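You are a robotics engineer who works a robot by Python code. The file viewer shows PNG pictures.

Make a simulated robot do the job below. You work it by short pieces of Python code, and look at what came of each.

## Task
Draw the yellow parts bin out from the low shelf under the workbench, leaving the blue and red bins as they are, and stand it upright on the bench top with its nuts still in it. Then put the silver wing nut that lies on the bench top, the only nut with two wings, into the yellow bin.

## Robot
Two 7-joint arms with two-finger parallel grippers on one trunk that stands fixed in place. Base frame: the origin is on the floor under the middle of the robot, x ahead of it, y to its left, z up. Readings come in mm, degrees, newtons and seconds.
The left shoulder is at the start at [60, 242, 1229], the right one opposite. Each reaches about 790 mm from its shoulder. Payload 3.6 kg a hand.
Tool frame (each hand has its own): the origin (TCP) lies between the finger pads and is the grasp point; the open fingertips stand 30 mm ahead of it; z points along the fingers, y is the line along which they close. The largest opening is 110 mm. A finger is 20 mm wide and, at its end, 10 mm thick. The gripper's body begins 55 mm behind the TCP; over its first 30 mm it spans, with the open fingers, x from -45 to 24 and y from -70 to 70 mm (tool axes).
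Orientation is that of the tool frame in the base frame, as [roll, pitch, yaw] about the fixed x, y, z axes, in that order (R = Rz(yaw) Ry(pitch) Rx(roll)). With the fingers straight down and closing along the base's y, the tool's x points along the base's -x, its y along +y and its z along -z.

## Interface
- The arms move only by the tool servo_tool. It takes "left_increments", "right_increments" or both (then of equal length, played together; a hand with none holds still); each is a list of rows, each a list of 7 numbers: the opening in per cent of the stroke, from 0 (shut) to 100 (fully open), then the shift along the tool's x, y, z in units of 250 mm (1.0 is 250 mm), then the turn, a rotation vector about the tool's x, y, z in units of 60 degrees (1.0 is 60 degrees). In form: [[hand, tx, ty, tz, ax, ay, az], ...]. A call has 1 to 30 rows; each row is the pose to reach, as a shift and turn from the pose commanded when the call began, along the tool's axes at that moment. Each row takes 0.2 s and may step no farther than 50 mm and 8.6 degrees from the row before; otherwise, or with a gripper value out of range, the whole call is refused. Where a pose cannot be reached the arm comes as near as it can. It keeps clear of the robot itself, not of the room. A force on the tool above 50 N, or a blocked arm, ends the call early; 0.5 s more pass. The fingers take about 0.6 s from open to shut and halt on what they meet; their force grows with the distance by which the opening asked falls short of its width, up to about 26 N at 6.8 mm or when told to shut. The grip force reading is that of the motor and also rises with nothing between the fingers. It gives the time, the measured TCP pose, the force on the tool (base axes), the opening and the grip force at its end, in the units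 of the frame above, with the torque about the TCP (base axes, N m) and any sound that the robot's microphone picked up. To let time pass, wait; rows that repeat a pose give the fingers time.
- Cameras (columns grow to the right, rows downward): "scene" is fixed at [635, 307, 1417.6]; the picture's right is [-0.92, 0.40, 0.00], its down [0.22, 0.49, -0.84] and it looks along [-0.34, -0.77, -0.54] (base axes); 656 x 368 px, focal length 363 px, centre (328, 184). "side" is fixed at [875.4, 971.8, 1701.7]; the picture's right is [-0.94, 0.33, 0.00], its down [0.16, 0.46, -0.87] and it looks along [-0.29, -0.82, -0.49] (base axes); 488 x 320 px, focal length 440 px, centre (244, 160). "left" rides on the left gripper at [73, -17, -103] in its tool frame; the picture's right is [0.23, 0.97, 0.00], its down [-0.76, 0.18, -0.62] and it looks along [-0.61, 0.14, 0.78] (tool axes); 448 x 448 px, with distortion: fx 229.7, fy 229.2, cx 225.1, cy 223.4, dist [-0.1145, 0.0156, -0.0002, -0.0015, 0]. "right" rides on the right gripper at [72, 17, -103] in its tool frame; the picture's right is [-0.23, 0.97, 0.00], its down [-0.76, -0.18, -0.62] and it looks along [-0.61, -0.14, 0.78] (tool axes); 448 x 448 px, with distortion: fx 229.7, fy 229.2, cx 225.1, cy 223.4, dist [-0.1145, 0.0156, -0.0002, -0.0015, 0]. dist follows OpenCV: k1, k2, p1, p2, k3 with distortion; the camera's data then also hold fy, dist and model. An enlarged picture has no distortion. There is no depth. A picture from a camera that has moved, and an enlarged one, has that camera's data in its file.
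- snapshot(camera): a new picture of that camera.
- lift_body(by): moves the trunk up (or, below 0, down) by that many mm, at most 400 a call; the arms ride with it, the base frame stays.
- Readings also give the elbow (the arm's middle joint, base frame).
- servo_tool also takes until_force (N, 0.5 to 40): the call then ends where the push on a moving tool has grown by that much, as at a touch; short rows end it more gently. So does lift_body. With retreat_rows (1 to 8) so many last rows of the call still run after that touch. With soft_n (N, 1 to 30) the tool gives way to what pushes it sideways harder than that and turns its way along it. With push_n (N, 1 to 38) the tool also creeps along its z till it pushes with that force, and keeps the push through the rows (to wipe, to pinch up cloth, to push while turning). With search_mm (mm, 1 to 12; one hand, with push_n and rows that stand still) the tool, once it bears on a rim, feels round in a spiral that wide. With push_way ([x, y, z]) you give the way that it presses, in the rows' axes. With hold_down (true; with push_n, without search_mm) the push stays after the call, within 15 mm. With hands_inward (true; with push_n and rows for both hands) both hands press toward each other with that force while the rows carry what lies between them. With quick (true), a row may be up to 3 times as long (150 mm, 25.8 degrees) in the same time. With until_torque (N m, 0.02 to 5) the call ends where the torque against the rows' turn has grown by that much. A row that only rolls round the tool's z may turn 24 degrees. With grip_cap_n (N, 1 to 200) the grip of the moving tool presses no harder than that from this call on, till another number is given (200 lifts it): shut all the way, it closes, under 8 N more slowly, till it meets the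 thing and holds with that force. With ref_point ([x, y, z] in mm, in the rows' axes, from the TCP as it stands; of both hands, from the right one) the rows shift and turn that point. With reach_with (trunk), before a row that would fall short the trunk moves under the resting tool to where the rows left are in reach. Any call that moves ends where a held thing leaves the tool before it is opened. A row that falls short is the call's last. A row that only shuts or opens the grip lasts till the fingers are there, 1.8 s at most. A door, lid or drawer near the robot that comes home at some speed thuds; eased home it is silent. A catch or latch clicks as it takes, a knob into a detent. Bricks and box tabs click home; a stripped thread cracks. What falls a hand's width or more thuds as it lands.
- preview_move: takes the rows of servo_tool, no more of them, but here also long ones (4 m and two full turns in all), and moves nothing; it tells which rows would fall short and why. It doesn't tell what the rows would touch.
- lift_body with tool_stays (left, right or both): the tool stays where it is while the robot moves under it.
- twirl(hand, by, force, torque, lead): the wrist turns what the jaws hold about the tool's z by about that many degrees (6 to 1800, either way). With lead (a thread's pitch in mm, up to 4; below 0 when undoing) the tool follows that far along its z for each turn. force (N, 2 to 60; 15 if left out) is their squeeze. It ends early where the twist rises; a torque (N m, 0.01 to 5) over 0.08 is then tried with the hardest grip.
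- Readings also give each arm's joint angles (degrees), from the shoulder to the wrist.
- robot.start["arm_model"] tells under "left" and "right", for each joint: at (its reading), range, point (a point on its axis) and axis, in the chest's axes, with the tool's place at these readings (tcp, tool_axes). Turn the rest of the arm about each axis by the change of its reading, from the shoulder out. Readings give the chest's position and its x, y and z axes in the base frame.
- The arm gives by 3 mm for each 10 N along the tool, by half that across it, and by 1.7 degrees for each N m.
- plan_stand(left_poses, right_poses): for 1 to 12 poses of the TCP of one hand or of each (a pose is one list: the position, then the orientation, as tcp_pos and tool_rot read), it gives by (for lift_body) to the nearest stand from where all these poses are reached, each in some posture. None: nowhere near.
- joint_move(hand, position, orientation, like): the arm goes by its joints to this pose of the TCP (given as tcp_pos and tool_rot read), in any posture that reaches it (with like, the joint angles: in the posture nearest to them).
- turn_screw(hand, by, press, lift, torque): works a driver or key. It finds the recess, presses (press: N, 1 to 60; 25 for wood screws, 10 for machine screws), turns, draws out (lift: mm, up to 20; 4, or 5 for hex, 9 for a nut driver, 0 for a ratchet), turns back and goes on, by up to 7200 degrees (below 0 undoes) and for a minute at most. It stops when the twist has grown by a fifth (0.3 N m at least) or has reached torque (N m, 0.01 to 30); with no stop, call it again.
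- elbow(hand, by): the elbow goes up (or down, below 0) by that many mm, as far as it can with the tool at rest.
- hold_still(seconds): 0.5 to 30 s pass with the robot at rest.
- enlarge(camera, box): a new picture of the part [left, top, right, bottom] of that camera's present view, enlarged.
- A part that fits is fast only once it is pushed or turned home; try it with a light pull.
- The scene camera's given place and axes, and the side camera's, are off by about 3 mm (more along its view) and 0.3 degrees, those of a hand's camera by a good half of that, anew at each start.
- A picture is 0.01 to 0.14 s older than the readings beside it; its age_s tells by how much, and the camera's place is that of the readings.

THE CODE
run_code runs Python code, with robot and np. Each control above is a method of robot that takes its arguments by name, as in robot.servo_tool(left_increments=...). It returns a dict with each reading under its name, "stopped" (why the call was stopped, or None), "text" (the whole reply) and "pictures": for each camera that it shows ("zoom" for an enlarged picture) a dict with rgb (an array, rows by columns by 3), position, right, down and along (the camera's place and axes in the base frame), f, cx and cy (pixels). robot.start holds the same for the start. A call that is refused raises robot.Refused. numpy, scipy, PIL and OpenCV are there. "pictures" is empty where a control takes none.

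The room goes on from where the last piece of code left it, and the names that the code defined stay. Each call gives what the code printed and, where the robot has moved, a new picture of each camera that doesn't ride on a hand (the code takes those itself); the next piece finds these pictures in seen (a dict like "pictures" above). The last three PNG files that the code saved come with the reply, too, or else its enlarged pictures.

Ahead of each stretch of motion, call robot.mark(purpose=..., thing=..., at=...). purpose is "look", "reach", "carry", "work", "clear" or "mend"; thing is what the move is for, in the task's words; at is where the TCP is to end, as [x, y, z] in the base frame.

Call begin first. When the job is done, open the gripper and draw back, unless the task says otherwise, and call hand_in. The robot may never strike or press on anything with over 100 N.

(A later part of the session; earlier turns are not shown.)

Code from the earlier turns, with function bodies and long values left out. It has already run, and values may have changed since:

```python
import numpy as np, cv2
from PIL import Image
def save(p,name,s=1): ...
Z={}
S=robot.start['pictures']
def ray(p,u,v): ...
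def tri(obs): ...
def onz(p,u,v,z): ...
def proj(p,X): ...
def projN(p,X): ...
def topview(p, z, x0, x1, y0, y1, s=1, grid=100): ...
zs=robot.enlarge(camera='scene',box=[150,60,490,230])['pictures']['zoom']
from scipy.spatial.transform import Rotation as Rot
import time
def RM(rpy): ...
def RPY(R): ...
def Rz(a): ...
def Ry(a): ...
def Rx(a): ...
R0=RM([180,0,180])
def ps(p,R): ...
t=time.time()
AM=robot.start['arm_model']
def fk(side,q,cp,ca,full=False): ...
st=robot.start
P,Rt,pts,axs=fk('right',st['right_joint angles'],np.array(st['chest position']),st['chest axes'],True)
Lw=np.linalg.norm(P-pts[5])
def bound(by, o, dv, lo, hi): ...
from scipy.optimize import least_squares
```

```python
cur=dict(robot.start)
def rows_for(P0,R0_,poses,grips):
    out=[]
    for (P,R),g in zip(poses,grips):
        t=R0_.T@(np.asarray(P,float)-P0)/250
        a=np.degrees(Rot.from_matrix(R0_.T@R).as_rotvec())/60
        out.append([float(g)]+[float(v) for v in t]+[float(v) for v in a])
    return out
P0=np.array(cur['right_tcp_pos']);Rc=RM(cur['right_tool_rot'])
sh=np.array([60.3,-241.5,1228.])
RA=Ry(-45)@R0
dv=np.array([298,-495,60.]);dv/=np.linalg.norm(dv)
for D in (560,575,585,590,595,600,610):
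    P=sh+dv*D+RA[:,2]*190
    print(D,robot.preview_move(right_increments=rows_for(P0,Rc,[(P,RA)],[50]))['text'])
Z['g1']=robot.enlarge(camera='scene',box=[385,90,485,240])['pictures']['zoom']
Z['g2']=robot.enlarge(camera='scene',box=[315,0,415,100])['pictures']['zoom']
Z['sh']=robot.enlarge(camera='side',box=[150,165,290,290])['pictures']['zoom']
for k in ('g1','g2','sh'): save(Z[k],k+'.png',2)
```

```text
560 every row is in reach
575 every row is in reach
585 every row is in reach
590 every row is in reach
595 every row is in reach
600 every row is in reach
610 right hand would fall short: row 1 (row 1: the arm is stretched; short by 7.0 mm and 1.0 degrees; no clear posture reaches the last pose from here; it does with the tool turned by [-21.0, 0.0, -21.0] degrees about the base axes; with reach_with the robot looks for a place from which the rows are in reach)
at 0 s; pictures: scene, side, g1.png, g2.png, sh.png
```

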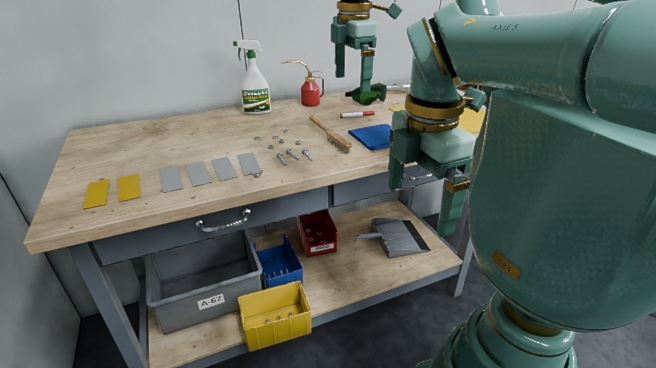

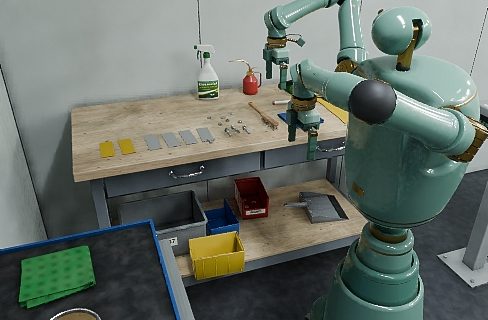

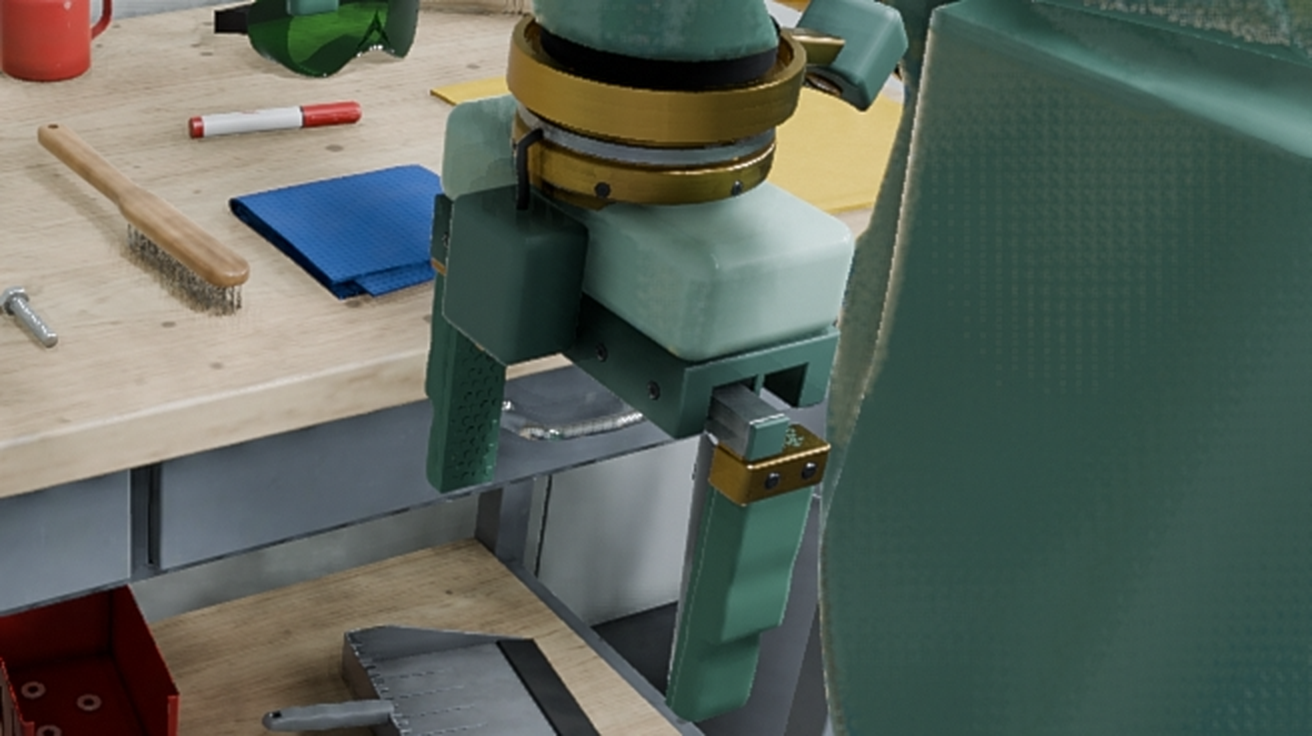

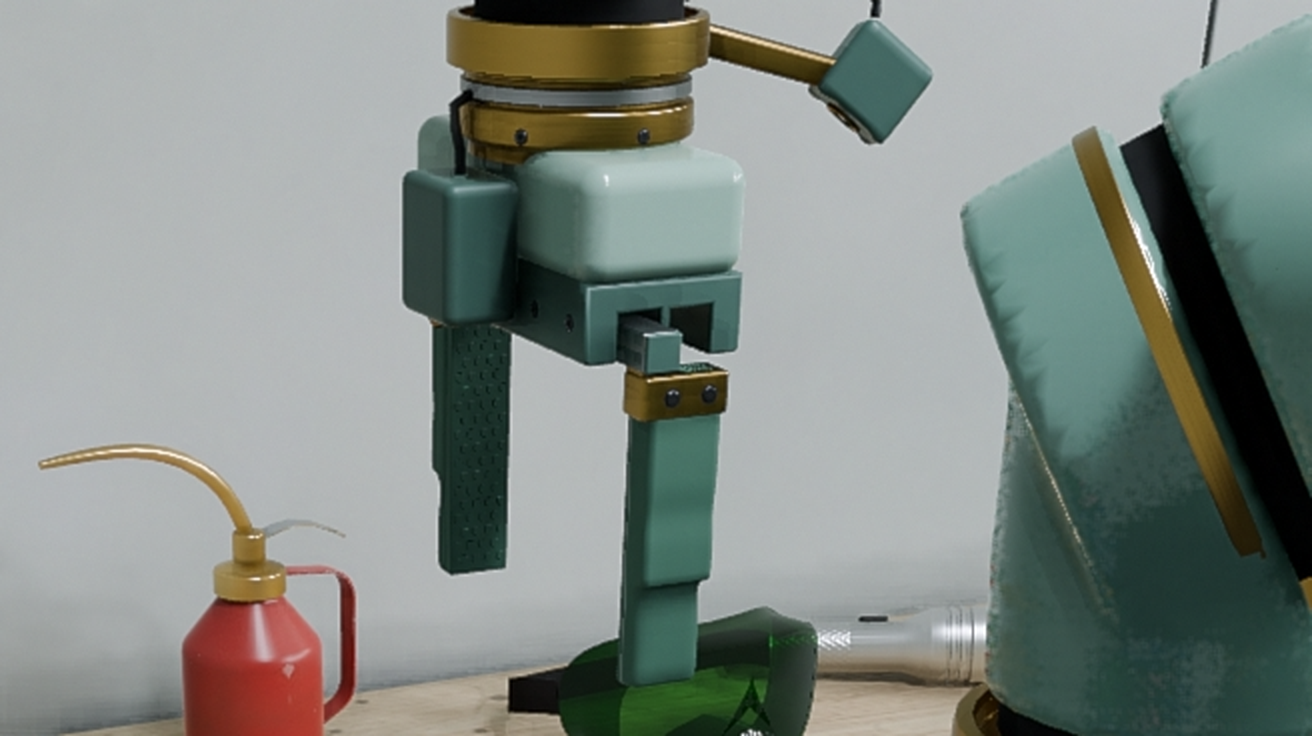

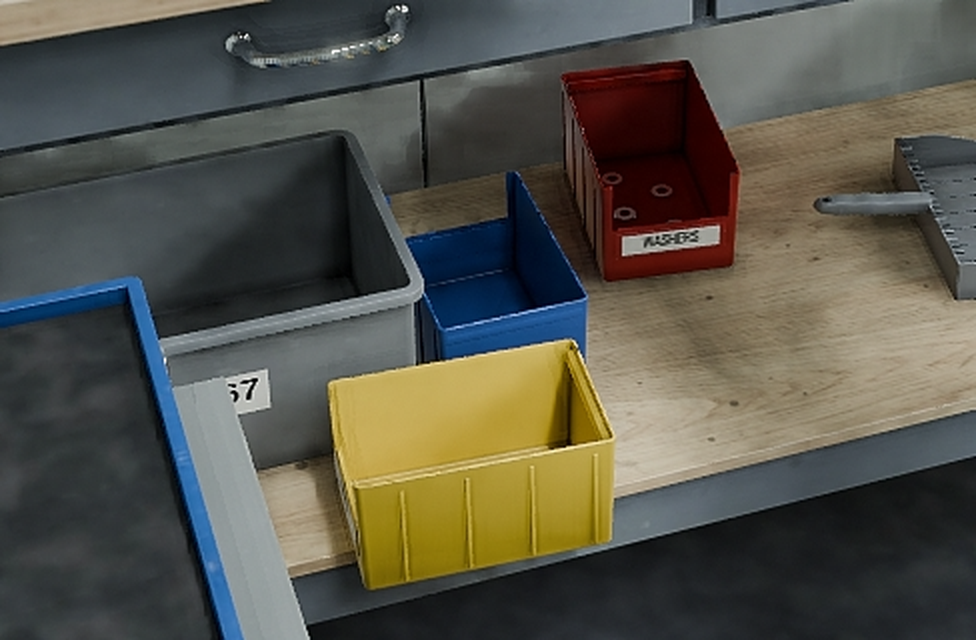

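```python
from scipy.interpolate import CubicSpline, PchipInterpolator
from scipy.spatial.transform import Slerp
def pose(): return np.array(cur['right_tcp_pos'],float),RM(cur['right_tool_rot'])
def path(wps,Rs=None,gs=None,vmax=40.,wmax=7.,n=None,start=None,g0=None):
    """smooth rows through waypoints; Rs, gs: orientation and opening at each waypoint"""
    P0,Rc=start if start is not None else pose()
    W=np.array([P0]+[np.asarray(w,float) for w in wps])
    RR=[Rc]+(list(Rs) if Rs is not None else [Rc]*len(wps))
    G=[g0 if g0 is not None else gs[0]]+list(gs)
    seg=[max(np.linalg.norm(W[i+1]-W[i])/vmax,np.degrees(Rot.from_matrix(RR[i].T@RR[i+1]).magnitude())/wmax,1e-3) for i in range(len(W)-1)]
    s=np.r_[0,np.cumsum(seg)]
    sp=PchipInterpolator(s,W) if len(W)>2 else (lambda x:W[0]+(W[1]-W[0])*x/s[-1])
    sl=Slerp(s,Rot.from_matrix(np.array(RR)))
    if n is None: n=int(np.ceil(s[-1]*1.33+0.5))
    tt=np.linspace(0,1,400);a=0.25
    v=np.where(tt<a,0.5-0.5*np.cos(np.pi*tt/a),np.where(tt>1-a,0.5-0.5*np.cos(np.pi*(1-tt)/a),1.))+0.05
    u=np.cumsum(v);u=(u-u[0])/(u[-1]-u[0])
    ss=np.clip(np.interp(np.arange(1,n+1)/n,tt,u)*s[-1],0,s[-1])
    poses=[(np.array(sp(x)),sl(x).as_matrix()) for x in ss]
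    rows=rows_for(P0,Rc,poses,np.interp(ss,s,G))
    PP=np.array([P0]+[p for p,_ in poses])
    print('rows',n,'max step',np.linalg.norm(np.diff(PP,axis=0),axis=1).max().round(1))
    return rows,poses
def show(r):
    global cur
    cur={**cur,**r}
    for k in ('stopped','time_s','right_tcp_pos','right_tool_rot','right_force','right_torque','right_finger_gap','right_gripper_force','right_joint angles','right_elbow','left_tcp_pos','left_force','chest position','trunk travel left (down, up)'):
        if k in r: print(k,r[k])
    extra=[k for k in r if k not in robot.start]
    for k in extra: print(k,r[k])
yaw=-3.6
ex=Rz(yaw)@[1,0,0];ey=Rz(yaw)@[0,1,0]
A=np.array([355.2,-485.6,360.4])
for u,v in ((591,336),(602,472),(611,597),(619,710)):
    o,d_=ray(Z['bin_left'],u/2,v/2);X=o+d_*((A+2*ey-o)@ey)/(d_@ey);print('rib',((X-A)@ex).round(),X.round())
RG=Rz(yaw)@Ry(-45)@R0
G=A+100*ex+[0,0,-14];print(G,RPY(RG))
rows,poses=path([[470,-365,1010],[400,-365,690]],[Rz(yaw/2)@Ry(-28)@R0,RG],[75,45],g0=100)
print(robot.preview_move(right_increments=rows)['text'])
for p,R in poses: 
    w=p-190*R[:,2];print(p.round(),w.round(),np.linalg.norm(w-sh).round())
```

```text
rib 18.0 [ 373. -485.  354.]
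rib 76.0 [ 431. -488.  354.]
rib 135.0 [ 490. -492.  355.]
rib 194.0 [ 549. -496.  356.]
[ 455.00267284 -491.87905195  346.4       ] [180.   45.  176.4]
rows 21 max step 43.0
right hand would fall short: row 15, 16, 17, 18, 19, 20, 21 (row 15: joint 1, 2, 7 at its end (1 is at the shoulder); short by 10.0 mm and 1.0 degrees; another posture of the arm reaches the last pose; with reach_with the robot looks for a place from which the rows are in reach)
[ 275. -394. 1209.] [ 275. -394. 1399.] 314.0
[ 285. -392. 1204.] [ 282. -393. 1394.] 315.0
[ 306. -390. 1192.] [ 296. -390. 1382.] 318.0
[ 337. -385. 1174.] [ 317. -385. 1363.] 324.0
[ 372. -380. 1150.] [ 341. -380. 1338.] 331.0
[ 405. -375. 1124.] [ 362. -374. 1309.] 339.0
[ 433. -371. 1096.] [ 377. -370. 1278.] 345.0
[ 453. -368. 1067.] [ 386. -366. 1245.] 349.0
[ 466. -366. 1038.] [ 387. -363. 1210.] 349.0
[ 470. -365. 1007.] [ 380. -362. 1174.] 346.0
[ 470. -365.  975.] [ 374. -362. 1139.] 348.0
[ 469. -365.  941.] [ 368. -361. 1102.] 353.0
[ 467. -365.  906.] [ 360. -360. 1063.] 362.0
[ 462. -365.  869.] [ 350. -360. 1023.] 374.0
[ 455. -365.  831.] [ 338. -359.  981.] 390.0
[ 445. -365.  792.] [ 323. -358.  938.] 408.0
[ 431. -365.  754.] [ 304. -358.  895.] 429.0
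[ 417. -365.  723.] [ 287. -357.  861.] 447.0
[ 407. -365.  703.] [ 274. -357.  838.] 459.0
[ 402. -365.  693.] [ 268. -357.  828.] 465.0
[ 400. -365.  690.] [ 266. -357.  824.] 467.0
at 0 s; pictures: scene, side
```

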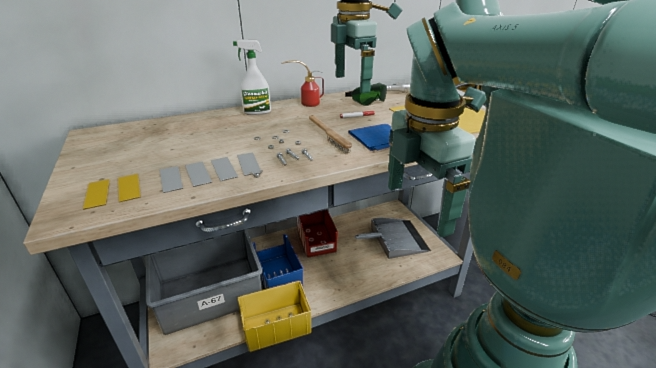

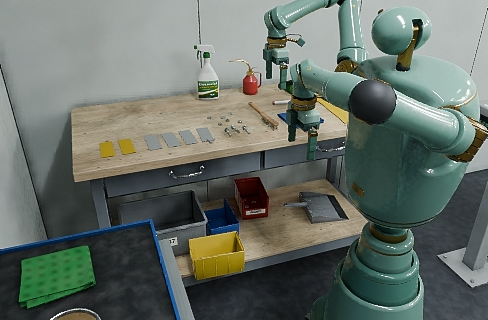

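```python
m=AM['right'];LIM=np.array(m['range']);AT=np.array(m['at'])
def chest(by):
    xs=np.interp(by,[-344,-300,-200,-100,0],[204,182,134,93,60.3]);zs=np.interp(by,[-344,-300,-200,-100,0],[876,921,1023,1126,1228.1])
    ph=np.arcsin(xs/np.hypot(368,19.5))-np.arctan2(19.5,368)
    C=Ry(np.degrees(ph));cp=np.array([xs,0,zs])-C@[19.5,0,0.3]
    return cp,C.T
def rv(a,t):
    K=np.array([[0,-a[2],a[1]],[a[2],0,-a[0]],[-a[1],a[0],0]]);return np.eye(3)+np.sin(t)*K+(1-np.cos(t))*K@K
MP=np.array(m['point']);MA=np.array(m['axis']);MA/=np.linalg.norm(MA,axis=1)[:,None]
def sub2(a1,a2,p,q):
    # rot(a1,t1) rot(a2,t2) p = q
    c=a1@a2;al=(c*(a2@p)-a1@q)/(c*c-1);be=(c*(a1@q)-a2@p)/(c*c-1)
    g2=(p@p-al*al-be*be-2*al*be*c)/(1-c*c)
    if g2<0: return []
    out=[]
    for sg in (1,-1):
        z=al*a1+be*a2+sg*np.sqrt(g2)*np.cross(a1,a2)
        out.append((sub1(a1,z,q),sub1(a2,p,z)))
    return out
def sub1(a,p,q):
    p=p-a*(a@p);q=q-a*(a@q);return np.arctan2(a@np.cross(p,q),p@q)
def frame(u,v):
    u=u/np.linalg.norm(u);v=v-u*(u@v);v/=np.linalg.norm(v);return np.stack([u,v,np.cross(u,v)],1)
wrap=lambda a:(a+180)%360-180
TA=np.array(m['tool_axes']).T
_q4=np.linspace(12,150,600);_d4=np.array([np.linalg.norm(MP[3]+rv(MA[3],np.radians(x-AT[3]))@(MP[5]-MP[3])-MP[1]) for x in _q4])
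def ik(P,R,ch,sw):
    """sw: 0 elbow up, 90 outward/back (right of the shoulder-wrist line), 180 down"""
    cp,ca=ch;C=np.array(ca).T
    Pc=C.T@(np.asarray(P,float)-cp);Rc_=C.T@R;Rall=Rc_@TA.T
    W=Pc+Rall@(MP[5]-np.array(m['tcp']));Sx=MP[1];d=np.linalg.norm(W-Sx)
    if d>_d4[0] or d<_d4[-1]: return []
    q4=np.interp(-d,-_d4,_q4);R4=rv(MA[3],np.radians(q4-AT[3]))
    W0=MP[3]+R4@(MP[5]-MP[3])
    u=(W-Sx)/d;up=C.T@[0,0,1.];up=up-u*(u@up);up/=np.linalg.norm(up)
    e=rv(u,np.radians(sw))@up
    R3=frame(u,e)@frame(W0-Sx,MP[3]-Sx).T
    out=[]
    for t1,t2 in sub2(MA[0],MA[1],MA[2],R3@MA[2]):
        Rr=(rv(MA[0],t1)@rv(MA[1],t2)).T@R3;t3=sub1(MA[2],MA[1],Rr@MA[1])
        Rw=(R3@R4).T@Rall
        for t5,t6 in sub2(MA[4],MA[5],MA[6],Rw@MA[6]):
            Rr=(rv(MA[4],t5)@rv(MA[5],t6)).T@Rw;t7=sub1(MA[6],MA[5],Rr@MA[5])
            q=wrap(AT+np.degrees([t1,t2,t3,0,t5,t6,t7]));q[3]=q4
            mg=np.minimum(q-LIM[:,0],LIM[:,1]-q).min()
            out.append((q,mg,cp+C@(Sx+R3@(MP[3]-Sx))))
    return out
def table(name,P,R,by,sws=range(0,360,30)):
    print(name,by)
    for sw in sws:
        for q,mg,E in ik(P,R,chest(by) if np.isscalar(by) else by,sw):
            if mg>0: print('  sw',sw,q.round().astype(int),'mg',round(mg),'E',E.round().astype(int))
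table('start',P0,Rc,0,range(0,90,15))
table('W1',[400,-365,690],RG,0)
table('grasp',G,RG,-270)
table('mid',[560,-300,900],RG,-150)
table('place',[540,-740,1000],RA,-200)
table('nut',[474,-572,922],R0,-200)
```

```text
start 0
  sw 60 [ 32 135 -13 129 162 -95  48] mg 2 E [  -6 -468 1434]
  sw 60 [ 32 135 -13 129 -76  95 170] mg 2 E [  -6 -468 1434]
  sw 75 [  36  122   -9  129  162 -110   63] mg 2 E [   7 -509 1383]
W1 0
  sw 30 [  67   46 -142   89  -12  -60  164] mg 5 E [ 247 -455 1096]
  sw 30 [  67   46 -142   89  136   60  -48] mg 5 E [ 247 -455 1096]
  sw 60 [ 39  57 -97  89 -17 -47 133] mg 39 E [ 161 -486 1061]
  sw 60 [ 39  57 -97  89 138  47 -71] mg 26 E [ 161 -486 1061]
  sw 90 [  6  51 -48  89 -13 -35  96] mg 55 E [  77 -469 1013]
  sw 90 [   6   51  -48   89  148   35 -102] mg 16 E [  77 -469 1013]
  sw 120 [ -9  33 -16  89   6 -30  49] mg 55 E [  18 -406  965]
  sw 150 [-11  13   7  89  29 -34   2] mg 36 E [  -1 -316  930]
  sw 180 [ -4  -6  29  89  41 -45 -31] mg 17 E [  27 -223  917]
  sw 180 [  -4   -6   29   89 -162   45  126] mg 2 E [  27 -223  917]
  sw 210 [  9 -21  54  89  44 -58 -54] mg 2 E [  92 -151  930]
  sw 300 [  68  -11  145   89   24  -80 -118] mg 2 E [ 322 -199 1061]
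  sw 300 [ 68 -11 145  89 158  81  16] mg 2 E [ 322 -199 1061]
grasp -270
  sw 0 [  66   47 -141   59  -41  -52 -166] mg 6 E [ 304 -456  768]
  sw 0 [  66   47 -141   59  112   52  -13] mg 6 E [ 304 -456  768]
  sw 30 [  47   54 -100   59   99   36  -20] mg 47 E [ 245 -477  760]
  sw 60 [ 25  51 -55  59 -88 -18 169] mg 3 E [ 187 -469  737]
  sw 60 [ 25  51 -55  59  83  18 -20] mg 57 E [ 187 -469  737]
  sw 90 [ 12  40 -20  59 -11   5  55] mg 57 E [ 145 -433  705]
  sw 120 [ 11  26   7  59  95 -20 -65] mg 49 E [ 131 -381  673]
  sw 120 [ 11  26   7  59 -95  20 105] mg 49 E [ 131 -381  673]
  sw 150 [ 16  13  32  59  80 -37 -66] mg 36 E [ 148 -325  650]
  sw 150 [  16   13   32   59 -120   37   95] mg 36 E [ 148 -325  650]
  sw 180 [ 26   3  58  59  67 -53 -73] mg 26 E [ 192 -280  642]
  sw 180 [  26    3   58   59 -141   53   79] mg 23 E [ 192 -280  642]
  sw 210 [ 39  -2  84  59  54 -66 -83] mg 21 E [ 251 -259  650]
  sw 210 [  39   -2   84   59 -162   66   61] mg 2 E [ 251 -259  650]
  sw 240 [ 53   0 111  59  39 -75 -96] mg 23 E [ 309 -268  673]
  sw 270 [  65    8  137   59   21  -77 -112] mg 10 E [ 351 -303  705]
  sw 270 [ 65   8 137  59 157  77  25] mg 7 E [ 351 -303  705]
mid -150
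  sw 60 [-35 124  32 127  56 -59 112] mg 17 E [ 273 -491 1178]
  sw 60 [ -35  124   32  127 -156   59 -100] mg 8 E [ 273 -491 1178]
  sw 90 [ 95  69 -87 127  64 -81  95] mg 17 E [ 251 -522 1052]
  sw 90 [  95   69  -87  127 -162   81 -132] mg 2 E [ 251 -522 1052]
  sw 120 [  48   54  -29  127   67 -104   82] mg 17 E [ 241 -486  925]
  sw 150 [  37   29   -7  127   64 -123   67] mg 17 E [ 244 -392  832]
  sw 150 [ 37  29  -7 127 159 123 162] mg 5 E [ 244 -392  832]
  sw 180 [  38    4    8  127   53 -133   46] mg 17 E [ 260 -265  799]
  sw 180 [ 38   4   8 127 135 133 128] mg 17 E [ 260 -265  799]
  sw 210 [  45  -21   25  127   32 -129   15] mg 2 E [ 284 -140  832]
  sw 210 [ 45 -21  25 127 119 129 102] mg 2 E [ 284 -140  832]
place -200
  sw 0 [ 161   48  136   44 -115  -73  -57] mg 9 E [ 268 -487 1164]
  sw 0 [161  48 136  44  25  73  82] mg 9 E [ 268 -487 1164]
  sw 0 [ -19  132  -44   44 -115  -73  -57] mg 15 E [ 268 -487 1164]
  sw 0 [-19 132 -44  44  25  73  82] mg 15 E [ 268 -487 1164]
  sw 30 [  -9  123  -24   44 -151  -66  -48] mg 13 E [ 232 -509 1153]
  sw 30 [ -9 123 -24  44  -7  66  96] mg 24 E [ 232 -509 1153]
  sw 60 [ -5 113   0  44 -43  68 109] mg 34 E [ 207 -529 1123]
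  sw 90 [ 164   77 -141   44  145  -77  -21] mg 6 E [ 201 -542 1081]
  sw 90 [ 164   77 -141   44  -78   77  116] mg 6 E [ 201 -542 1081]
  sw 90 [-16 103  39  44 145 -77 -21] mg 19 E [ 201 -542 1081]
  sw 90 [-16 103  39  44 -78  77 116] mg 42 E [ 201 -542 1081]
  sw 120 [109  79 -59  44 121 -91 -11] mg 42 E [ 215 -544 1040]
  sw 120 [ 109   79  -59   44 -113   91  115] mg 42 E [ 215 -544 1040]
  sw 150 [  86   70   -9   44  100 -106   -7] mg 42 E [ 245 -534 1009]
  sw 150 [  86   70   -9   44 -147  106  106] mg 17 E [ 245 -534 1009]
  sw 180 [  88   60   18   44   79 -119   -7] mg 42 E [ 283 -516  998]
  sw 210 [  97   50   38   44   54 -126  -13] mg 38 E [ 319 -494 1009]
  sw 210 [ 97  50  38  44 145 126  77] mg 19 E [ 319 -494 1009]
  sw 240 [ 109   43   58   44   23 -124  -26] mg 40 E [ 344 -474 1040]
  sw 240 [109  43  58  44 116 124  67] mg 40 E [ 344 -474 1040]
  sw 270 [ 122   39   77   44  -12 -114  -41] mg 42 E [ 350 -461 1081]
  sw 270 [122  39  77  44  93 114  63] mg 42 E [ 350 -461 1081]
  sw 270 [ -58  141 -103   44  -12 -114  -41] mg 6 E [ 350 -461 1081]
  sw 270 [ -58  141 -103   44   93  114   63] mg 6 E [ 350 -461 1081]
  sw 300 [ 135   39   97   44  -46 -100  -53] mg 35 E [ 336 -459 1123]
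  sw 300 [135  39  97  44  72 100  65] mg 35 E [ 336 -459 1123]
  sw 300 [ -45  141  -83   44  -46 -100  -53] mg 6 E [ 336 -459 1123]
  sw 300 [-45 141 -83  44  72 100  65] mg 6 E [ 336 -459 1123]
  sw 330 [149  42 116  44 -80 -85 -59] mg 21 E [ 306 -469 1153]
  sw 330 [149  42 116  44  50  85  71] mg 21 E [ 306 -469 1153]
  sw 330 [-31 138 -64  44 -80 -85 -59] mg 9 E [ 306 -469 1153]
  sw 330 [-31 138 -64  44  50  85  71] mg 9 E [ 306 -469 1153]
nut -200
  sw 0 [ 168   26  143   85 -162  -66  -26] mg 2 E [ 291 -394 1248]
  sw 0 [168  26 143  85 -18  66 118] mg 2 E [ 291 -394 1248]
  sw 30 [  0 137 -21  85 -54  74 139] mg 10 E [ 231 -462 1224]
  sw 60 [  6 118  -3  85 147 -93  22] mg 17 E [ 194 -517 1159]
  sw 60 [  6 118  -3  85 -88  93 146] mg 26 E [ 194 -517 1159]
  sw 90 [ 168   81 -142   85  139 -121   42] mg 2 E [ 189 -546 1070]
  sw 90 [ 168   81 -142   85 -124  121  139] mg 2 E [ 189 -546 1070]
  sw 90 [ -12   99   38   85  139 -121   42] mg 25 E [ 189 -546 1070]
  sw 90 [ -12   99   38   85 -124  121  139] mg 33 E [ 189 -546 1070]
  sw 270 [ 116    3   83   85  -56 -121  -48] mg 26 E [ 440 -288 1070]
  sw 270 [116   3  83  85  41 121  50] mg 26 E [ 440 -288 1070]
  sw 300 [136   4 104  85 -92 -93 -55] mg 27 E [ 411 -293 1159]
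  sw 300 [136   4 104  85  33  93  70] mg 27 E [ 411 -293 1159]
  sw 330 [ 154   12  125   85 -126  -73  -47] mg 16 E [ 357 -332 1224]
  sw 330 [154  12 125  85  13  73  92] mg 16 E [ 357 -332 1224]
at 0 s; pictures: none, as the robot has not moved
```

```python
def boxdist(p,lo,hi): return np.linalg.norm(np.maximum(np.maximum(lo-p,p-hi),0),axis=-1)
BOX={'top':([-450,-1140,850],[1005,-495,892]),'drawer':([-350,-1100,730],[910,-520,850]),'clutter':([-450,-1140,890],[220,-560,935]),'shelf':([-350,-1100,180],[950,-525,237])}
GP=np.array([[x,y,z] for x in(-10,10) for y in(-66,66) for z in(30,)]+[[x,y,z] for x in(-45,24) for y in(-70,70) for z in(-55,-100)]+[[100,y,z] for y in (0,35) for z in(-95,-135)],float)
def clear(q,ch):
    P,R,pts,_=fk('right',q,ch[0],ch[1],True)
    tt=np.linspace(0,1,10)[:,None]
    parts={'upper':(pts[1]+(pts[3]-pts[1])*tt,58),'fore':(pts[3]+(pts[5]-pts[3])*tt,50),'hand':(P+GP@R.T,0)}
    return P,R,pts,{k:round(min(boxdist(v,np.array(lo),np.array(hi)).min() for lo,hi in BOX.values())-r) for k,(v,r) in parts.items()}
q0=np.array(cur['right_joint angles']);ch0=chest(0)
def best(P,R,ch,sw,sgn=-1):
    c=[s for s in ik(P,R,ch,sw) if s[0][1]<90 and s[0][5]*sgn>0]
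    return c[0]
for Wp,sw in (([400,-365,690],130),([400,-330,690],140),([420,-300,720],140)):
    q1,mg,E=best(Wp,RG,ch0,sw);print(Wp,sw,q1.round(),mg)
    for t in np.linspace(0,1,11):
        P,R,pts,cl=clear(q0+(q1-q0)*t,ch0);print('  ',round(t,1),P.round(),R[:,2].round(2),pts[3].round(),cl)
```

```text
[400, -365, 690] 130 [-10.  27.  -8.  89.  14. -30.  32.] 49.74836109928674
   0.0 [ 272. -393. 1211.] [-0. -0. -1.] [  -8. -438. 1462.] {'upper': 363, 'fore': 448, 'hand': 269}
   0.1 [ 323. -417. 1182.] [ 0.12  0.   -0.99] [  23. -482. 1425.] {'upper': 363, 'fore': 414, 'hand': 250}
   0.2 [ 372. -436. 1146.] [ 0.25  0.03 -0.97] [  50. -517. 1377.] {'upper': 351, 'fore': 371, 'hand': 223}
   0.3 [ 416. -450. 1104.] [ 0.36  0.05 -0.93] [  71. -541. 1320.] {'upper': 316, 'fore': 318, 'hand': 180}
   0.4 [ 451. -459. 1055.] [ 0.47  0.07 -0.88] [  85. -552. 1258.] {'upper': 265, 'fore': 258, 'hand': 131}
   0.5 [ 475. -465. 1001.] [ 0.56  0.08 -0.83] [  91. -551. 1194.] {'upper': 201, 'fore': 195, 'hand': 76}
   0.6 [ 486. -465.  940.] [ 0.63  0.06 -0.78] [  87. -538. 1131.] {'upper': 139, 'fore': 132, 'hand': 16}
   0.7 [ 483. -457.  876.] [ 0.67  0.04 -0.74] [  76. -513. 1073.] {'upper': 87, 'fore': 78, 'hand': 0}
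   0.8 [ 467. -439.  811.] [ 0.7   0.   -0.71] [  57. -477. 1021.] {'upper': 62, 'fore': 27, 'hand': 0}
   0.9 [ 439. -409.  747.] [ 0.71 -0.03 -0.7 ] [  33. -431.  980.] {'upper': 51, 'fore': 35, 'hand': 17}
   1.0 [ 400. -365.  690.] [ 0.71 -0.04 -0.71] [   7. -378.  951.] {'upper': 73, 'fore': 75, 'hand': 85}
[400, -330, 690] 140 [-11.  22.  -8.  92.   9. -33.  34.] 44.768528170109875
   0.0 [ 272. -393. 1211.] [-0. -0. -1.] [  -8. -438. 1462.] {'upper': 363, 'fore': 448, 'hand': 269}
   0.1 [ 322. -418. 1180.] [ 0.12  0.   -0.99] [  24. -484. 1423.] {'upper': 363, 'fore': 412, 'hand': 248}
   0.2 [ 371. -435. 1141.] [ 0.24  0.02 -0.97] [  51. -520. 1372.] {'upper': 349, 'fore': 366, 'hand': 218}
   0.3 [ 414. -447. 1096.] [ 0.36  0.05 -0.93] [  73. -543. 1313.] {'upper': 311, 'fore': 311, 'hand': 172}
   0.4 [ 449. -453. 1046.] [ 0.46  0.07 -0.88] [  87. -553. 1248.] {'upper': 255, 'fore': 249, 'hand': 121}
   0.5 [ 472. -455.  989.] [ 0.55  0.08 -0.83] [  91. -550. 1181.] {'upper': 188, 'fore': 185, 'hand': 65}
   0.6 [ 483. -450.  928.] [ 0.62  0.07 -0.78] [  87. -533. 1116.] {'upper': 125, 'fore': 123, 'hand': 5}
   0.7 [ 480. -437.  865.] [ 0.67  0.04 -0.74] [  74. -503. 1056.] {'upper': 76, 'fore': 74, 'hand': 0}
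   0.8 [ 464. -414.  802.] [ 0.7   0.01 -0.72] [  54. -462. 1006.] {'upper': 60, 'fore': 41, 'hand': 9}
   0.9 [ 437. -379.  742.] [ 0.71 -0.02 -0.7 ] [  30. -411.  967.] {'upper': 54, 'fore': 56, 'hand': 47}
   1.0 [ 400. -330.  690.] [ 0.71 -0.04 -0.71] [   3. -353.  941.] {'upper': 92, 'fore': 100, 'hand': 113}
[420, -300, 720] 140 [ -7.  26. -16.  98.   6. -43.  48.] 46.40433664105045
   0.0 [ 272. -393. 1211.] [-0. -0. -1.] [  -8. -438. 1462.] {'upper': 363, 'fore': 448, 'hand': 269}
   0.1 [ 316. -421. 1177.] [ 0.1  -0.02 -1.  ] [  22. -483. 1424.] {'upper': 363, 'fore': 410, 'hand': 243}
   0.2 [ 360. -441. 1136.] [ 0.2  -0.01 -0.98] [  48. -518. 1375.] {'upper': 350, 'fore': 364, 'hand': 214}
   0.3 [ 399. -453. 1088.] [ 0.31 -0.   -0.95] [  70. -542. 1317.] {'upper': 314, 'fore': 310, 'hand': 167}
   0.4 [ 431. -457. 1036.] [ 0.4   0.01 -0.92] [  85. -553. 1255.] {'upper': 262, 'fore': 251, 'hand': 114}
   0.5 [ 454. -454.  980.] [ 0.49  0.02 -0.87] [  92. -551. 1190.] {'upper': 197, 'fore': 189, 'hand': 58}
   0.6 [ 467. -442.  922.] [ 0.56  0.01 -0.83] [  90. -536. 1126.] {'upper': 135, 'fore': 132, 'hand': 0}
   0.7 [ 469. -421.  864.] [ 0.61  0.   -0.79] [  81. -509. 1067.] {'upper': 83, 'fore': 89, 'hand': 3}
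   0.8 [ 461. -391.  810.] [ 0.66 -0.01 -0.75] [  66. -471. 1015.] {'upper': 62, 'fore': 63, 'hand': 34}
   0.9 [ 444. -351.  760.] [ 0.69 -0.03 -0.73] [  45. -424.  974.] {'upper': 50, 'fore': 58, 'hand': 76}
   1.0 [ 420. -300.  720.] [ 0.71 -0.04 -0.71] [  22. -369.  944.] {'upper': 79, 'fore': 87, 'hand': 130}
at 0 s; pictures: none, as the robot has not moved
```

```python
for Wp in ([480,-300,950],[480,-260,900],[480,-260,850],[460,-230,800],[440,-200,760],[500,-280,1000]):
  for sw in (110,125,140):
    q1,mg,E=best(Wp,RG,ch0,sw)
    cl=[clear(q0+(q1-q0)*t,ch0) for t in np.linspace(0,1,21)]
    print(Wp,sw,q1.round(),round(mg),E.round(),{k:min(c[3][k] for c in cl) for k in('upper','fore','hand')},'ymin',round(min(c[0][1] for c in cl)))
```

```text
[480, -300, 950] 110 [ 27.  58. -38. 126.  44. -83.  83.] 18 [ 144. -498. 1069.] {'upper': 89, 'fore': 97, 'hand': 72} ymin -452
[480, -300, 950] 125 [ 16.  47. -22. 126.  45. -89.  71.] 18 [ 123. -463. 1016.] {'upper': 68, 'fore': 76, 'hand': 85} ymin -433
[480, -300, 950] 140 [ 11.  35. -11. 126.  44. -95.  60.] 18 [ 109. -416.  972.] {'upper': 55, 'fore': 63, 'hand': 103} ymin -420
[480, -260, 900] 110 [ 32.  53. -53. 121.  34. -82.  90.] 23 [ 165. -477. 1050.] {'upper': 84, 'fore': 92, 'hand': 35} ymin -469
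[480, -260, 900] 125 [ 19.  44. -35. 121.  33. -85.  77.] 23 [ 134. -446. 1003.] {'upper': 63, 'fore': 71, 'hand': 49} ymin -450
[480, -260, 900] 140 [ 11.  33. -22. 121.  32. -87.  64.] 23 [ 109. -402.  963.] {'upper': 54, 'fore': 62, 'hand': 68} ymin -434
[480, -260, 850] 110 [ 28.  50. -55. 114.  25. -74.  90.] 30 [ 158. -466. 1033.] {'upper': 77, 'fore': 85, 'hand': 3} ymin -483
[480, -260, 850] 125 [ 16.  42. -37. 114.  24. -75.  75.] 30 [ 123. -437.  991.] {'upper': 57, 'fore': 65, 'hand': 22} ymin -462
[480, -260, 850] 140 [  8.  31. -24. 114.  24. -76.  61.] 30 [  95. -394.  957.] {'upper': 53, 'fore': 61, 'hand': 41} ymin -443
[460, -230, 800] 110 [ 29.  46. -65. 109.  15. -73.  98.] 35 [ 164. -447. 1016.] {'upper': 75, 'fore': 83, 'hand': 0} ymin -500
[460, -230, 800] 125 [ 16.  39. -47. 109.  14. -71.  84.] 35 [ 123. -423.  981.] {'upper': 56, 'fore': 64, 'hand': 0} ymin -480
[460, -230, 800] 140 [  7.  30. -32. 109.  12. -69.  68.] 35 [  88. -385.  951.] {'upper': 53, 'fore': 61, 'hand': 8} ymin -460
[440, -200, 760] 110 [ 32.  41. -76. 104.   9. -74. 108.] 40 [ 176. -426. 1003.] {'upper': 72, 'fore': 80, 'hand': 0} ymin -513
[440, -200, 760] 125 [ 18.  37. -57. 104.   6. -70.  93.] 40 [ 131. -409.  973.] {'upper': 58, 'fore': 66, 'hand': 0} ymin -499
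[440, -200, 760] 140 [  8.  29. -42. 104.   3. -67.  78.] 40 [  91. -378.  948.] {'upper': 52, 'fore': 60, 'hand': 0} ymin -479
[500, -280, 1000] 110 [ 43.  58. -46. 127.  55. -93.  88.] 17 [ 186. -494. 1091.] {'upper': 112, 'fore': 120, 'hand': 101} ymin -451
[500, -280, 1000] 125 [  30.   47.  -29.  127.   55. -101.   79.] 17 [ 172. -462. 1035.] {'upper': 82, 'fore': 90, 'hand': 112} ymin -436
[500, -280, 1000] 140 [  23.   35.  -17.  127.   53. -108.   69.] 17 [ 162. -416.  988.] {'upper': 67, 'fore': 75, 'hand': 124} ymin -424
at 0 s; pictures: none, as the robot has not moved
```

```python
M1=[470.,-310.,945.]
q1,mg,E=best(M1,RG,ch0,140)
cl=[clear(q0+(q1-q0)*t,ch0) for t in np.linspace(0,1,21)]
print(q1.round(),{k:min(c[3][k] for c in cl) for k in('upper','fore','hand')})
robot.mark(purpose='reach',thing='yellow parts bin',at=M1)
r=robot.joint_move(hand='right',position=M1,orientation=[float(v) for v in RPY(RG)],like=[float(v) for v in q1])
show(r)
def curch(): return np.array(cur['chest position']),np.array(cur['chest axes'])
def swivel():
    P,R,pts,_=fk('right',cur['right_joint angles'],*curch(),True)
    u=pts[5]-pts[1];d=np.linalg.norm(u);u/=d;up=np.array([0,0,1.])-u*u[2]
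    return round(np.degrees(sub1(u,up,pts[3]-pts[1]))%360),round(d),pts[1].round()
print(swivel())
rows,poses=path([[400,-370,680]],[RG],[45],g0=100)
print(robot.preview_move(right_increments=rows)['text'])
```

```text
[  7.  35.  -8. 127.  44. -93.  58.] {'upper': 53, 'fore': 61, 'hand': 103}
stopped None
time_s 3.5
right_tcp_pos [470.3, -310.1, 945.1]
right_tool_rot [-179.6, 45.1, 176.6]
right_force [0.3, -0.5, 0.2]
right_torque [0.0, 0.05, 0.01]
right_finger_gap 110.0
right_gripper_force 0.0
right_joint angles [7.4, 34.7, -8.2, 127.4, 43.6, -92.9, 57.5]
right_elbow [94.3, -414.6, 970.2]
left_tcp_pos [347.6, -26.0, 1143.2]
left_force [0.4, -0.6, -1.0]
chest position [40.9, 0.2, 1229.9]
trunk travel left (down, up) [-344.0, 419.0]
(140, 319, array([  60., -241., 1228.]))
rows 10 max step 36.8
every row is in reach
at 3 s; pictures: scene, side
```

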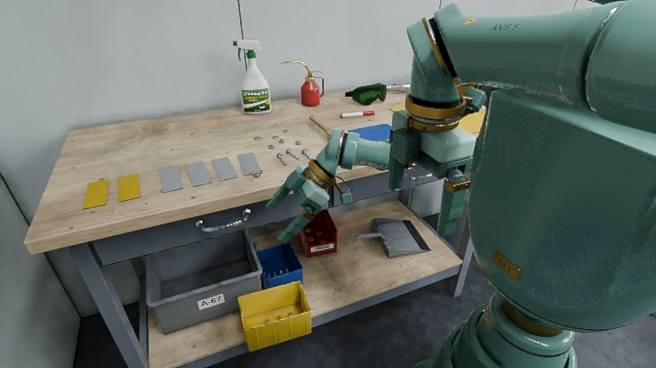

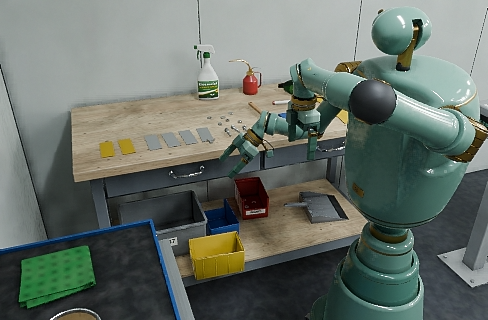

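```python
W1=[395.,-360.,690.]
rows,poses=path([W1],[RG],[45],g0=100)
robot.mark(purpose='reach',thing='yellow parts bin',at=W1)
r=robot.servo_tool(right_increments=rows);show(r);print(swivel())
P,R=pose();sw=swivel()[0]
for by in (-50,-100,-150,-200,-270):
    for s_ in (sw-20,sw,sw+20):
        q,mg,E=best(P+[0,0,by],R,chest(by),s_);print(by,s_,q.round(),E.round(),clear(q,chest(by))[3])
```

```text
rows 10 max step 35.5
stopped None
time_s 6.1
right_tcp_pos [394.9, -358.2, 688.1]
right_tool_rot [179.8, 45.1, 176.3]
right_force [0.3, 0.6, 0.3]
right_torque [-0.01, 0.01, -0.02]
right_finger_gap 48.8
right_gripper_force 0.2
right_joint angles [-10.7, 29.3, -11.9, 90.2, 8.5, -29.6, 40.5]
right_elbow [6.0, -390.2, 955.5]
left_tcp_pos [347.7, -26.0, 1143.2]
left_force [-1.0, -1.5, -0.2]
chest position [40.9, 0.1, 1229.9]
trunk travel left (down, up) [-344.0, 419.0]
right joints allow a turn about the tool's z of [120.0, -340.0]
(126, 465, array([  60., -241., 1228.]))
-50 106 [ -6.  41. -27.  92.  -9. -31.  73.] [  38. -437.  936.] {'upper': 14, 'fore': 22, 'hand': 94}
-50 126 [-11.  28.  -9.  92.   8. -29.  39.] [   7. -384.  907.] {'upper': 54, 'fore': 62, 'hand': 94}
-50 146 [-12.  14.   5.  92.  26. -32.   6.] [  -4. -321.  885.] {'upper': 116, 'fore': 110, 'hand': 94}
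-100 106 [ -8.  40. -24.  94. -10. -31.  72.] [  37. -434.  885.] {'upper': 3, 'fore': 11, 'hand': 102}
-100 126 [-12.  27.  -7.  94.   9. -28.  36.] [   6. -378.  858.] {'upper': 59, 'fore': 67, 'hand': 102}
-100 146 [-12.  12.   7.  94.  28. -32.   2.] [  -3. -313.  836.] {'upper': 125, 'fore': 120, 'hand': 102}
-150 106 [-10.  38. -19.  97. -10. -30.  68.] [  34. -428.  835.] {'upper': 11, 'fore': 19, 'hand': 130}
-150 126 [-13.  24.  -3.  97.  11. -27.  30.] [   6. -368.  809.] {'upper': 76, 'fore': 84, 'hand': 130}
-150 146 [-12.  10.  10.  97.  31. -32.  -4.] [   0. -300.  788.] {'upper': 146, 'fore': 129, 'hand': 130}
-200 106 [-11.  36. -14.  99. -10. -28.  64.] [  31. -418.  785.] {'upper': 43, 'fore': 51, 'hand': 168}
-200 126 [-13.  21.   0.  99.  14. -26.  23.] [   6. -354.  760.] {'upper': 107, 'fore': 116, 'hand': 168}
-200 146 [-12.   7.  14.  99.  36. -32. -12.] [   5. -284.  741.] {'upper': 167, 'fore': 151, 'hand': 168}
-270 106 [-13.  29.  -6. 102.  -7. -23.  50.] [  26. -392.  716.] {'upper': 71, 'fore': 79, 'hand': 183}
-270 126 [-13.  14.   7. 102.  25. -24.   4.] [   9. -323.  694.] {'upper': 143, 'fore': 151, 'hand': 183}
-270 146 [ -9.  -0.  20. 102.  46. -34. -27.] [  19. -251.  676.] {'upper': 192, 'fore': 194, 'hand': 183}
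at 6 s; pictures: scene, side
```

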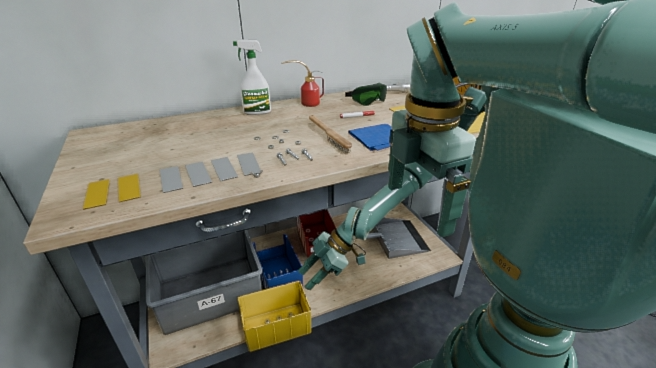

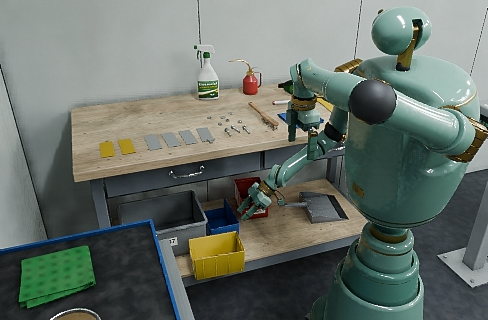

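```python
def track(q,poses,chs,Wt=np.ones(7),sub=4):
    q=np.array(q,float);out=[]
    for (Pt,Rt),ch in zip(poses,chs):
        for k in range(sub+3):
            P,R,pts,axs=fk('right',q,ch[0],ch[1],True)
            J=np.vstack([np.cross(axs,P-pts).T/1000,axs.T])
            e=np.r_[(Pt-P)/1000,Rot.from_matrix(Rt@R.T).as_rotvec()]/max(sub-k,1)
            Wi=np.diag(Wt)
            q+=np.degrees(Wi@J.T@np.linalg.solve(J@Wi@J.T+1e-5*np.eye(6),e))
        out.append(q.copy())
    return out
qa=[7.4,34.7,-8.2,127.4,43.6,-92.9,57.5]
print(track(qa,poses,[ch0]*len(poses))[-1].round(1),cur['right_joint angles'])
P,R=pose()
bys=np.linspace(0,-270,10)[1:]
qs=track(cur['right_joint angles'],[(P+[0,0,b],R) for b in bys],[chest(b) for b in bys])
for q,b in zip(qs,bys):
    c=clear(q,chest(b));print(b,q.round(),c[2][3].round(),c[3])
PG=G-72*RG[:,2]
_,pp=path([PG,G],[RG,RG],[45,45],start=(P+[0,0,-270],R))
q2=track(qs[-1],pp,[chest(-270)]*len(pp))
for q in q2:
    c=clear(q,chest(-270));print(c[0].round(),q.round(),c[2][3].round(),c[3])
```

```text
[-10.6  30.  -12.5  90.5   7.8 -30.   42.2] [-10.7, 29.3, -11.9, 90.2, 8.5, -29.6, 40.5]
-30.0 [-11.  29. -11.  91.   8. -29.  41.] [   7. -388.  928.] {'upper': 55, 'fore': 63, 'hand': 92}
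-60.0 [-11.  29. -10.  93.   7. -29.  41.] [   8. -387.  899.] {'upper': 50, 'fore': 58, 'hand': 94}
-90.0 [-12.  29.  -9.  94.   6. -28.  41.] [   9. -387.  871.] {'upper': 50, 'fore': 58, 'hand': 99}
-120.0 [-12.  28.  -8.  95.   5. -28.  41.] [  10. -386.  843.] {'upper': 51, 'fore': 59, 'hand': 111}
-150.0 [-13.  28.  -7.  97.   4. -27.  41.] [  12. -385.  816.] {'upper': 57, 'fore': 65, 'hand': 130}
-180.0 [-13.  28.  -6.  98.   3. -26.  41.] [  13. -384.  788.] {'upper': 69, 'fore': 77, 'hand': 152}
-210.0 [-13.  27.  -5.  99.   2. -25.  41.] [  15. -382.  762.] {'upper': 80, 'fore': 88, 'hand': 177}
-240.0 [-13.  27.  -4. 101.   1. -24.  41.] [  17. -380.  736.] {'upper': 82, 'fore': 90, 'hand': 203}
-270.0 [-13.  26.  -3. 102.  -0. -23.  40.] [  20. -378.  711.] {'upper': 86, 'fore': 94, 'hand': 183}
rows 8 max step 40.9
[ 395. -370.  418.] [-14.  28.  -3. 101.   1. -22.  41.] [  22. -387.  715.] {'upper': 76, 'fore': 84, 'hand': 176}
[ 396. -411.  416.] [-13.  34.  -2.  97.   4. -17.  41.] [  33. -415.  728.] {'upper': 47, 'fore': 55, 'hand': 158}
[ 397. -451.  412.] [-12.  40.  -3.  91.   6. -11.  42.] [  48. -439.  740.] {'upper': 23, 'fore': 31, 'hand': 147}
[ 400. -479.  405.] [-10.  43.  -5.  85.   7.  -6.  42.] [  63. -453.  745.] {'upper': 9, 'fore': 16, 'hand': 140}
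[ 405. -489.  396.] [-7. 44. -8. 81.  7. -3. 41.] [  75. -455.  742.] {'upper': 7, 'fore': 13, 'hand': 131}
[ 423. -491.  377.] [  0.  43. -13.  73.   7.  -0.  41.] [ 100. -450.  728.] {'upper': 12, 'fore': 20, 'hand': 111}
[ 448. -492.  353.] [ 10.  41. -20.  62.   6.   4.  40.] [ 136. -440.  712.] {'upper': 24, 'fore': 32, 'hand': 88}
[ 455. -492.  346.] [ 13.  41. -22.  59.   5.   5.  40.] [ 147. -437.  707.] {'upper': 28, 'fore': 36, 'hand': 81}
at 6 s; pictures: none, as the robot has not moved
```

```python
robot.mark(purpose='reach',thing='yellow parts bin',at=[395,-358,418])
r=robot.lift_body(by=-270);show(r);print(swivel(),cur['chest axes'],cur['left_elbow'],cur['left_tool_rot'],cur['left_joint angles'])
print(chest(-270))
h=robot.snapshot(camera='right')['pictures']['right'];save(h,'h.png',2)
```

```text
stopped None
time_s 10.0
right_tcp_pos [395.9, -358.9, 418.7]
right_tool_rot [179.5, 44.8, 176.2]
right_force [0.2, 0.2, -0.3]
right_torque [0.01, 0.02, 0.02]
right_finger_gap 48.8
right_gripper_force 0.0
right_joint angles [-12.8, 22.1, 0.4, 101.2, 9.5, -22.6, 26.7]
right_elbow [14.5, -361.7, 706.0]
left_tcp_pos [348.2, -26.4, 872.6]
left_force [1.0, -0.1, -0.6]
chest position [148.7, 0.9, 962.5]
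trunk travel left (down, up) [-74.0, 689.0]
(116, 426, array([ 167., -241.,  955.])) [[0.9117, 0.0001, -0.4108], [0.0, 1.0, 0.0002], [0.4108, -0.0001, 0.9117]] [402.1, 241.1, 1160.7] [-180.0, 0.0, -179.9] [155.6, 5.1, -97.7, 122.4, 147.9, -79.4, 129.6]
(array([149.66633461,   0.        , 959.26313551]), array([[ 0.91341309,  0.        , -0.40703382],
       [ 0.        ,  1.        ,  0.        ],
       [ 0.40703382,  0.        ,  0.91341309]]))
at 10 s; pictures: scene, side, h.png
```

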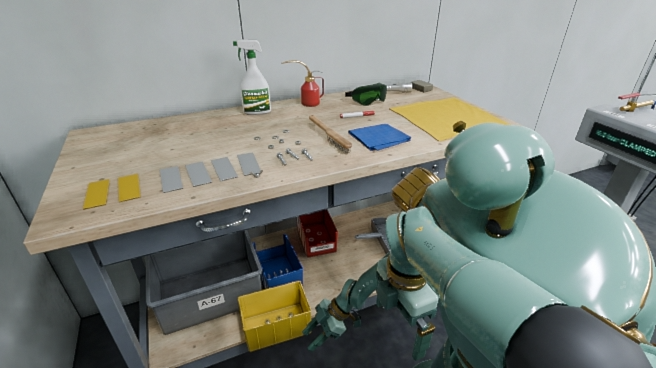

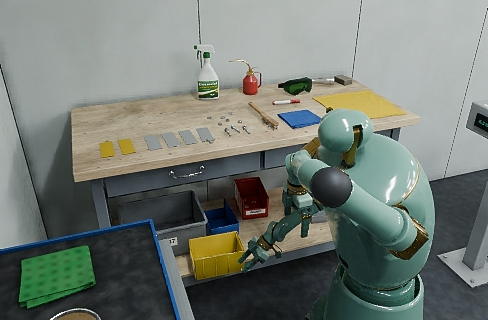

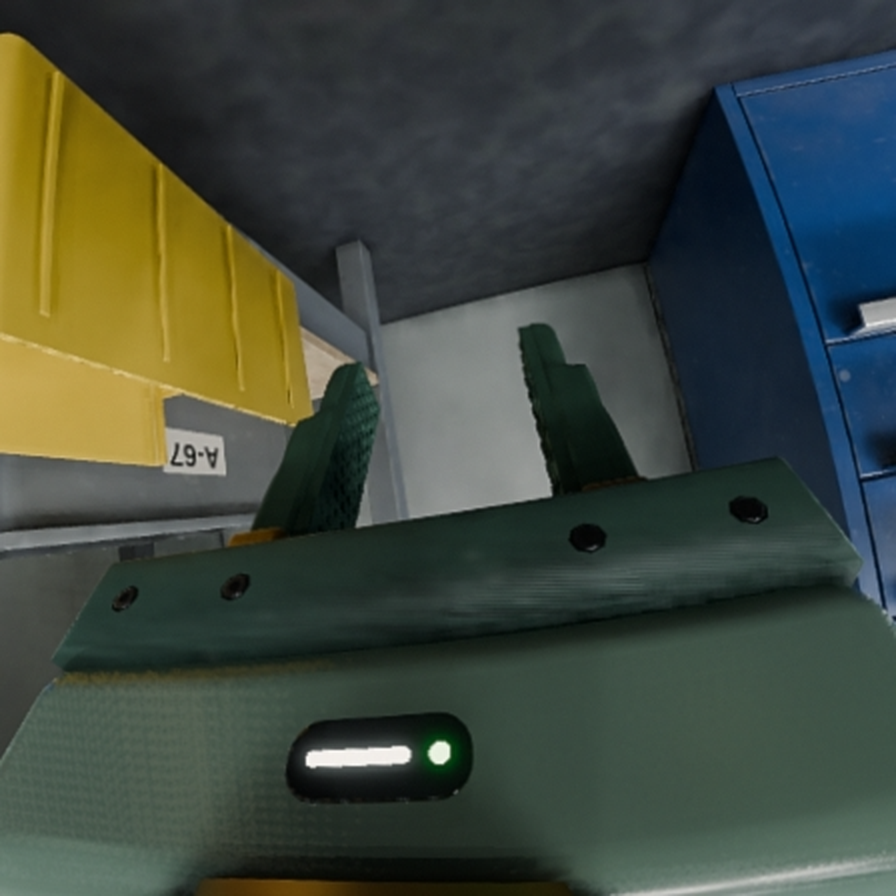

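```python
H1=h
hz=robot.enlarge(camera='right',box=[0,0,240,240])['pictures']['zoom'];Z['h1']=hz
im=np.ascontiguousarray(np.asarray(Image.fromarray(hz['rgb'].astype(np.uint8)).resize((1344,1344),Image.LANCZOS)))
def binpts(A,yaw,L=232,Wd=146,Hh=124):
    ex=Rz(yaw)@[1,0,0];ey=Rz(yaw)@[0,1,0]
    top=[A,A+L*ex,A+L*ex-Wd*ey,A-Wd*ey]
    return np.array(top+[t-[0,0,Hh] for t in top])
def drawbin(im,p,B,s,col=(255,0,0)):
    for i,j in ((0,1),(1,2),(2,3),(3,0),(4,5),(5,6),(6,7),(7,4),(0,4),(1,5),(2,6),(3,7)):
        pts=np.array([proj(p,B[i]+(B[j]-B[i])*t)*s for t in np.linspace(0,1,12)])
        cv2.polylines(im,[pts.astype(np.int32)],False,col,1)
drawbin(im,hz,binpts(A,yaw),3)
Image.fromarray(im).save('o.png')
Z['bench0']=robot.enlarge(camera='scene',box=[150,30,520,240])['pictures']['zoom'];save(Z['bench0'],'b0.png',2)
Z['shelf0']=robot.enlarge(camera='scene',box=[130,190,450,368])['pictures']['zoom']
```

```text
Traceback (most recent call last):
  File "code17", line 13, in <module>
    drawbin(im,hz,binpts(A,yaw),3)
    ~~~~~~~^^^^^^^^^^^^^^^^^^^^^^^
  File "code17", line 12, in drawbin
    cv2.polylines(im,[pts.astype(np.int32)],False,col,1)
    ~~~~~~~~~~~~~^^^^^^^^^^^^^^^^^^^^^^^^^^^^^^^^^^^^^^^
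cv2.error: OpenCV(4.12.0) :-1: error: (-5:Bad argument) in function 'polylines'
> Overload resolution failed:
>  - img marked as output argument, but provided NumPy array marked as readonly
>  - Expected Ptr<cv::UMat> for argument 'img'
at 10 s; pictures: 253_zoom.png
```

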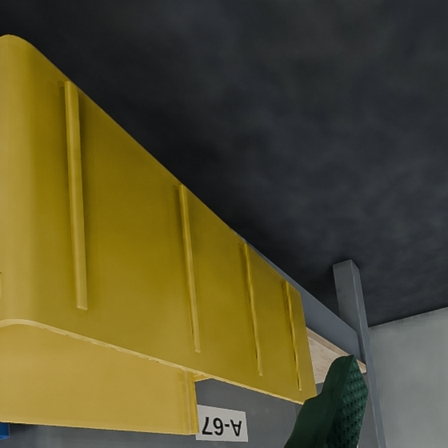

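```python
def big(p,s): return np.array(Image.fromarray(p['rgb'].astype(np.uint8)).resize((int(p['rgb'].shape[1]*s),int(p['rgb'].shape[0]*s)),Image.LANCZOS))
im=big(hz,3);drawbin(im,hz,binpts(A,yaw),3)
Image.fromarray(im).save('o.png')
Z['bench0']=robot.enlarge(camera='scene',box=[150,30,520,240])['pictures']['zoom'];save(Z['bench0'],'b0.png',2)
Z['shelf0']=robot.enlarge(camera='scene',box=[130,190,450,368])['pictures']['zoom']
c=Z['bin_left'];d=Z['bin_right']
for (u,v),(u2,v2) in zip(((591,336),(602,472),(611,597),(619,710)),((82,308),(197,351),(260,375),(300,390))):
    print(tri([(c,u/2,v/2),(hz,u2,v2)]))
print('A',tri([(c,286,143.5),(d,290.5,96),(hz,15,321)]))
print('D',tri([(c,306,390),(d,348.5,401),(hz,314,404)]))
```

```text
(array([ 372.3, -482.1,  359.6]), [0.1, 0.1])
(array([ 430.2, -486.1,  359.3]), [0.5, 0.5])
(array([ 489. , -490.8,  359.1]), [0.9, 0.9])
(array([ 547.4, -494.9,  359.2]), [0.9, 0.9])
A (array([ 353.5, -483.6,  371.3]), [1.3, 1.0, 0.5])
D (array([ 586.1, -502.2,  365.2]), [1.4, 1.6, 2.7])
at 10 s; pictures: o.png, b0.png
```

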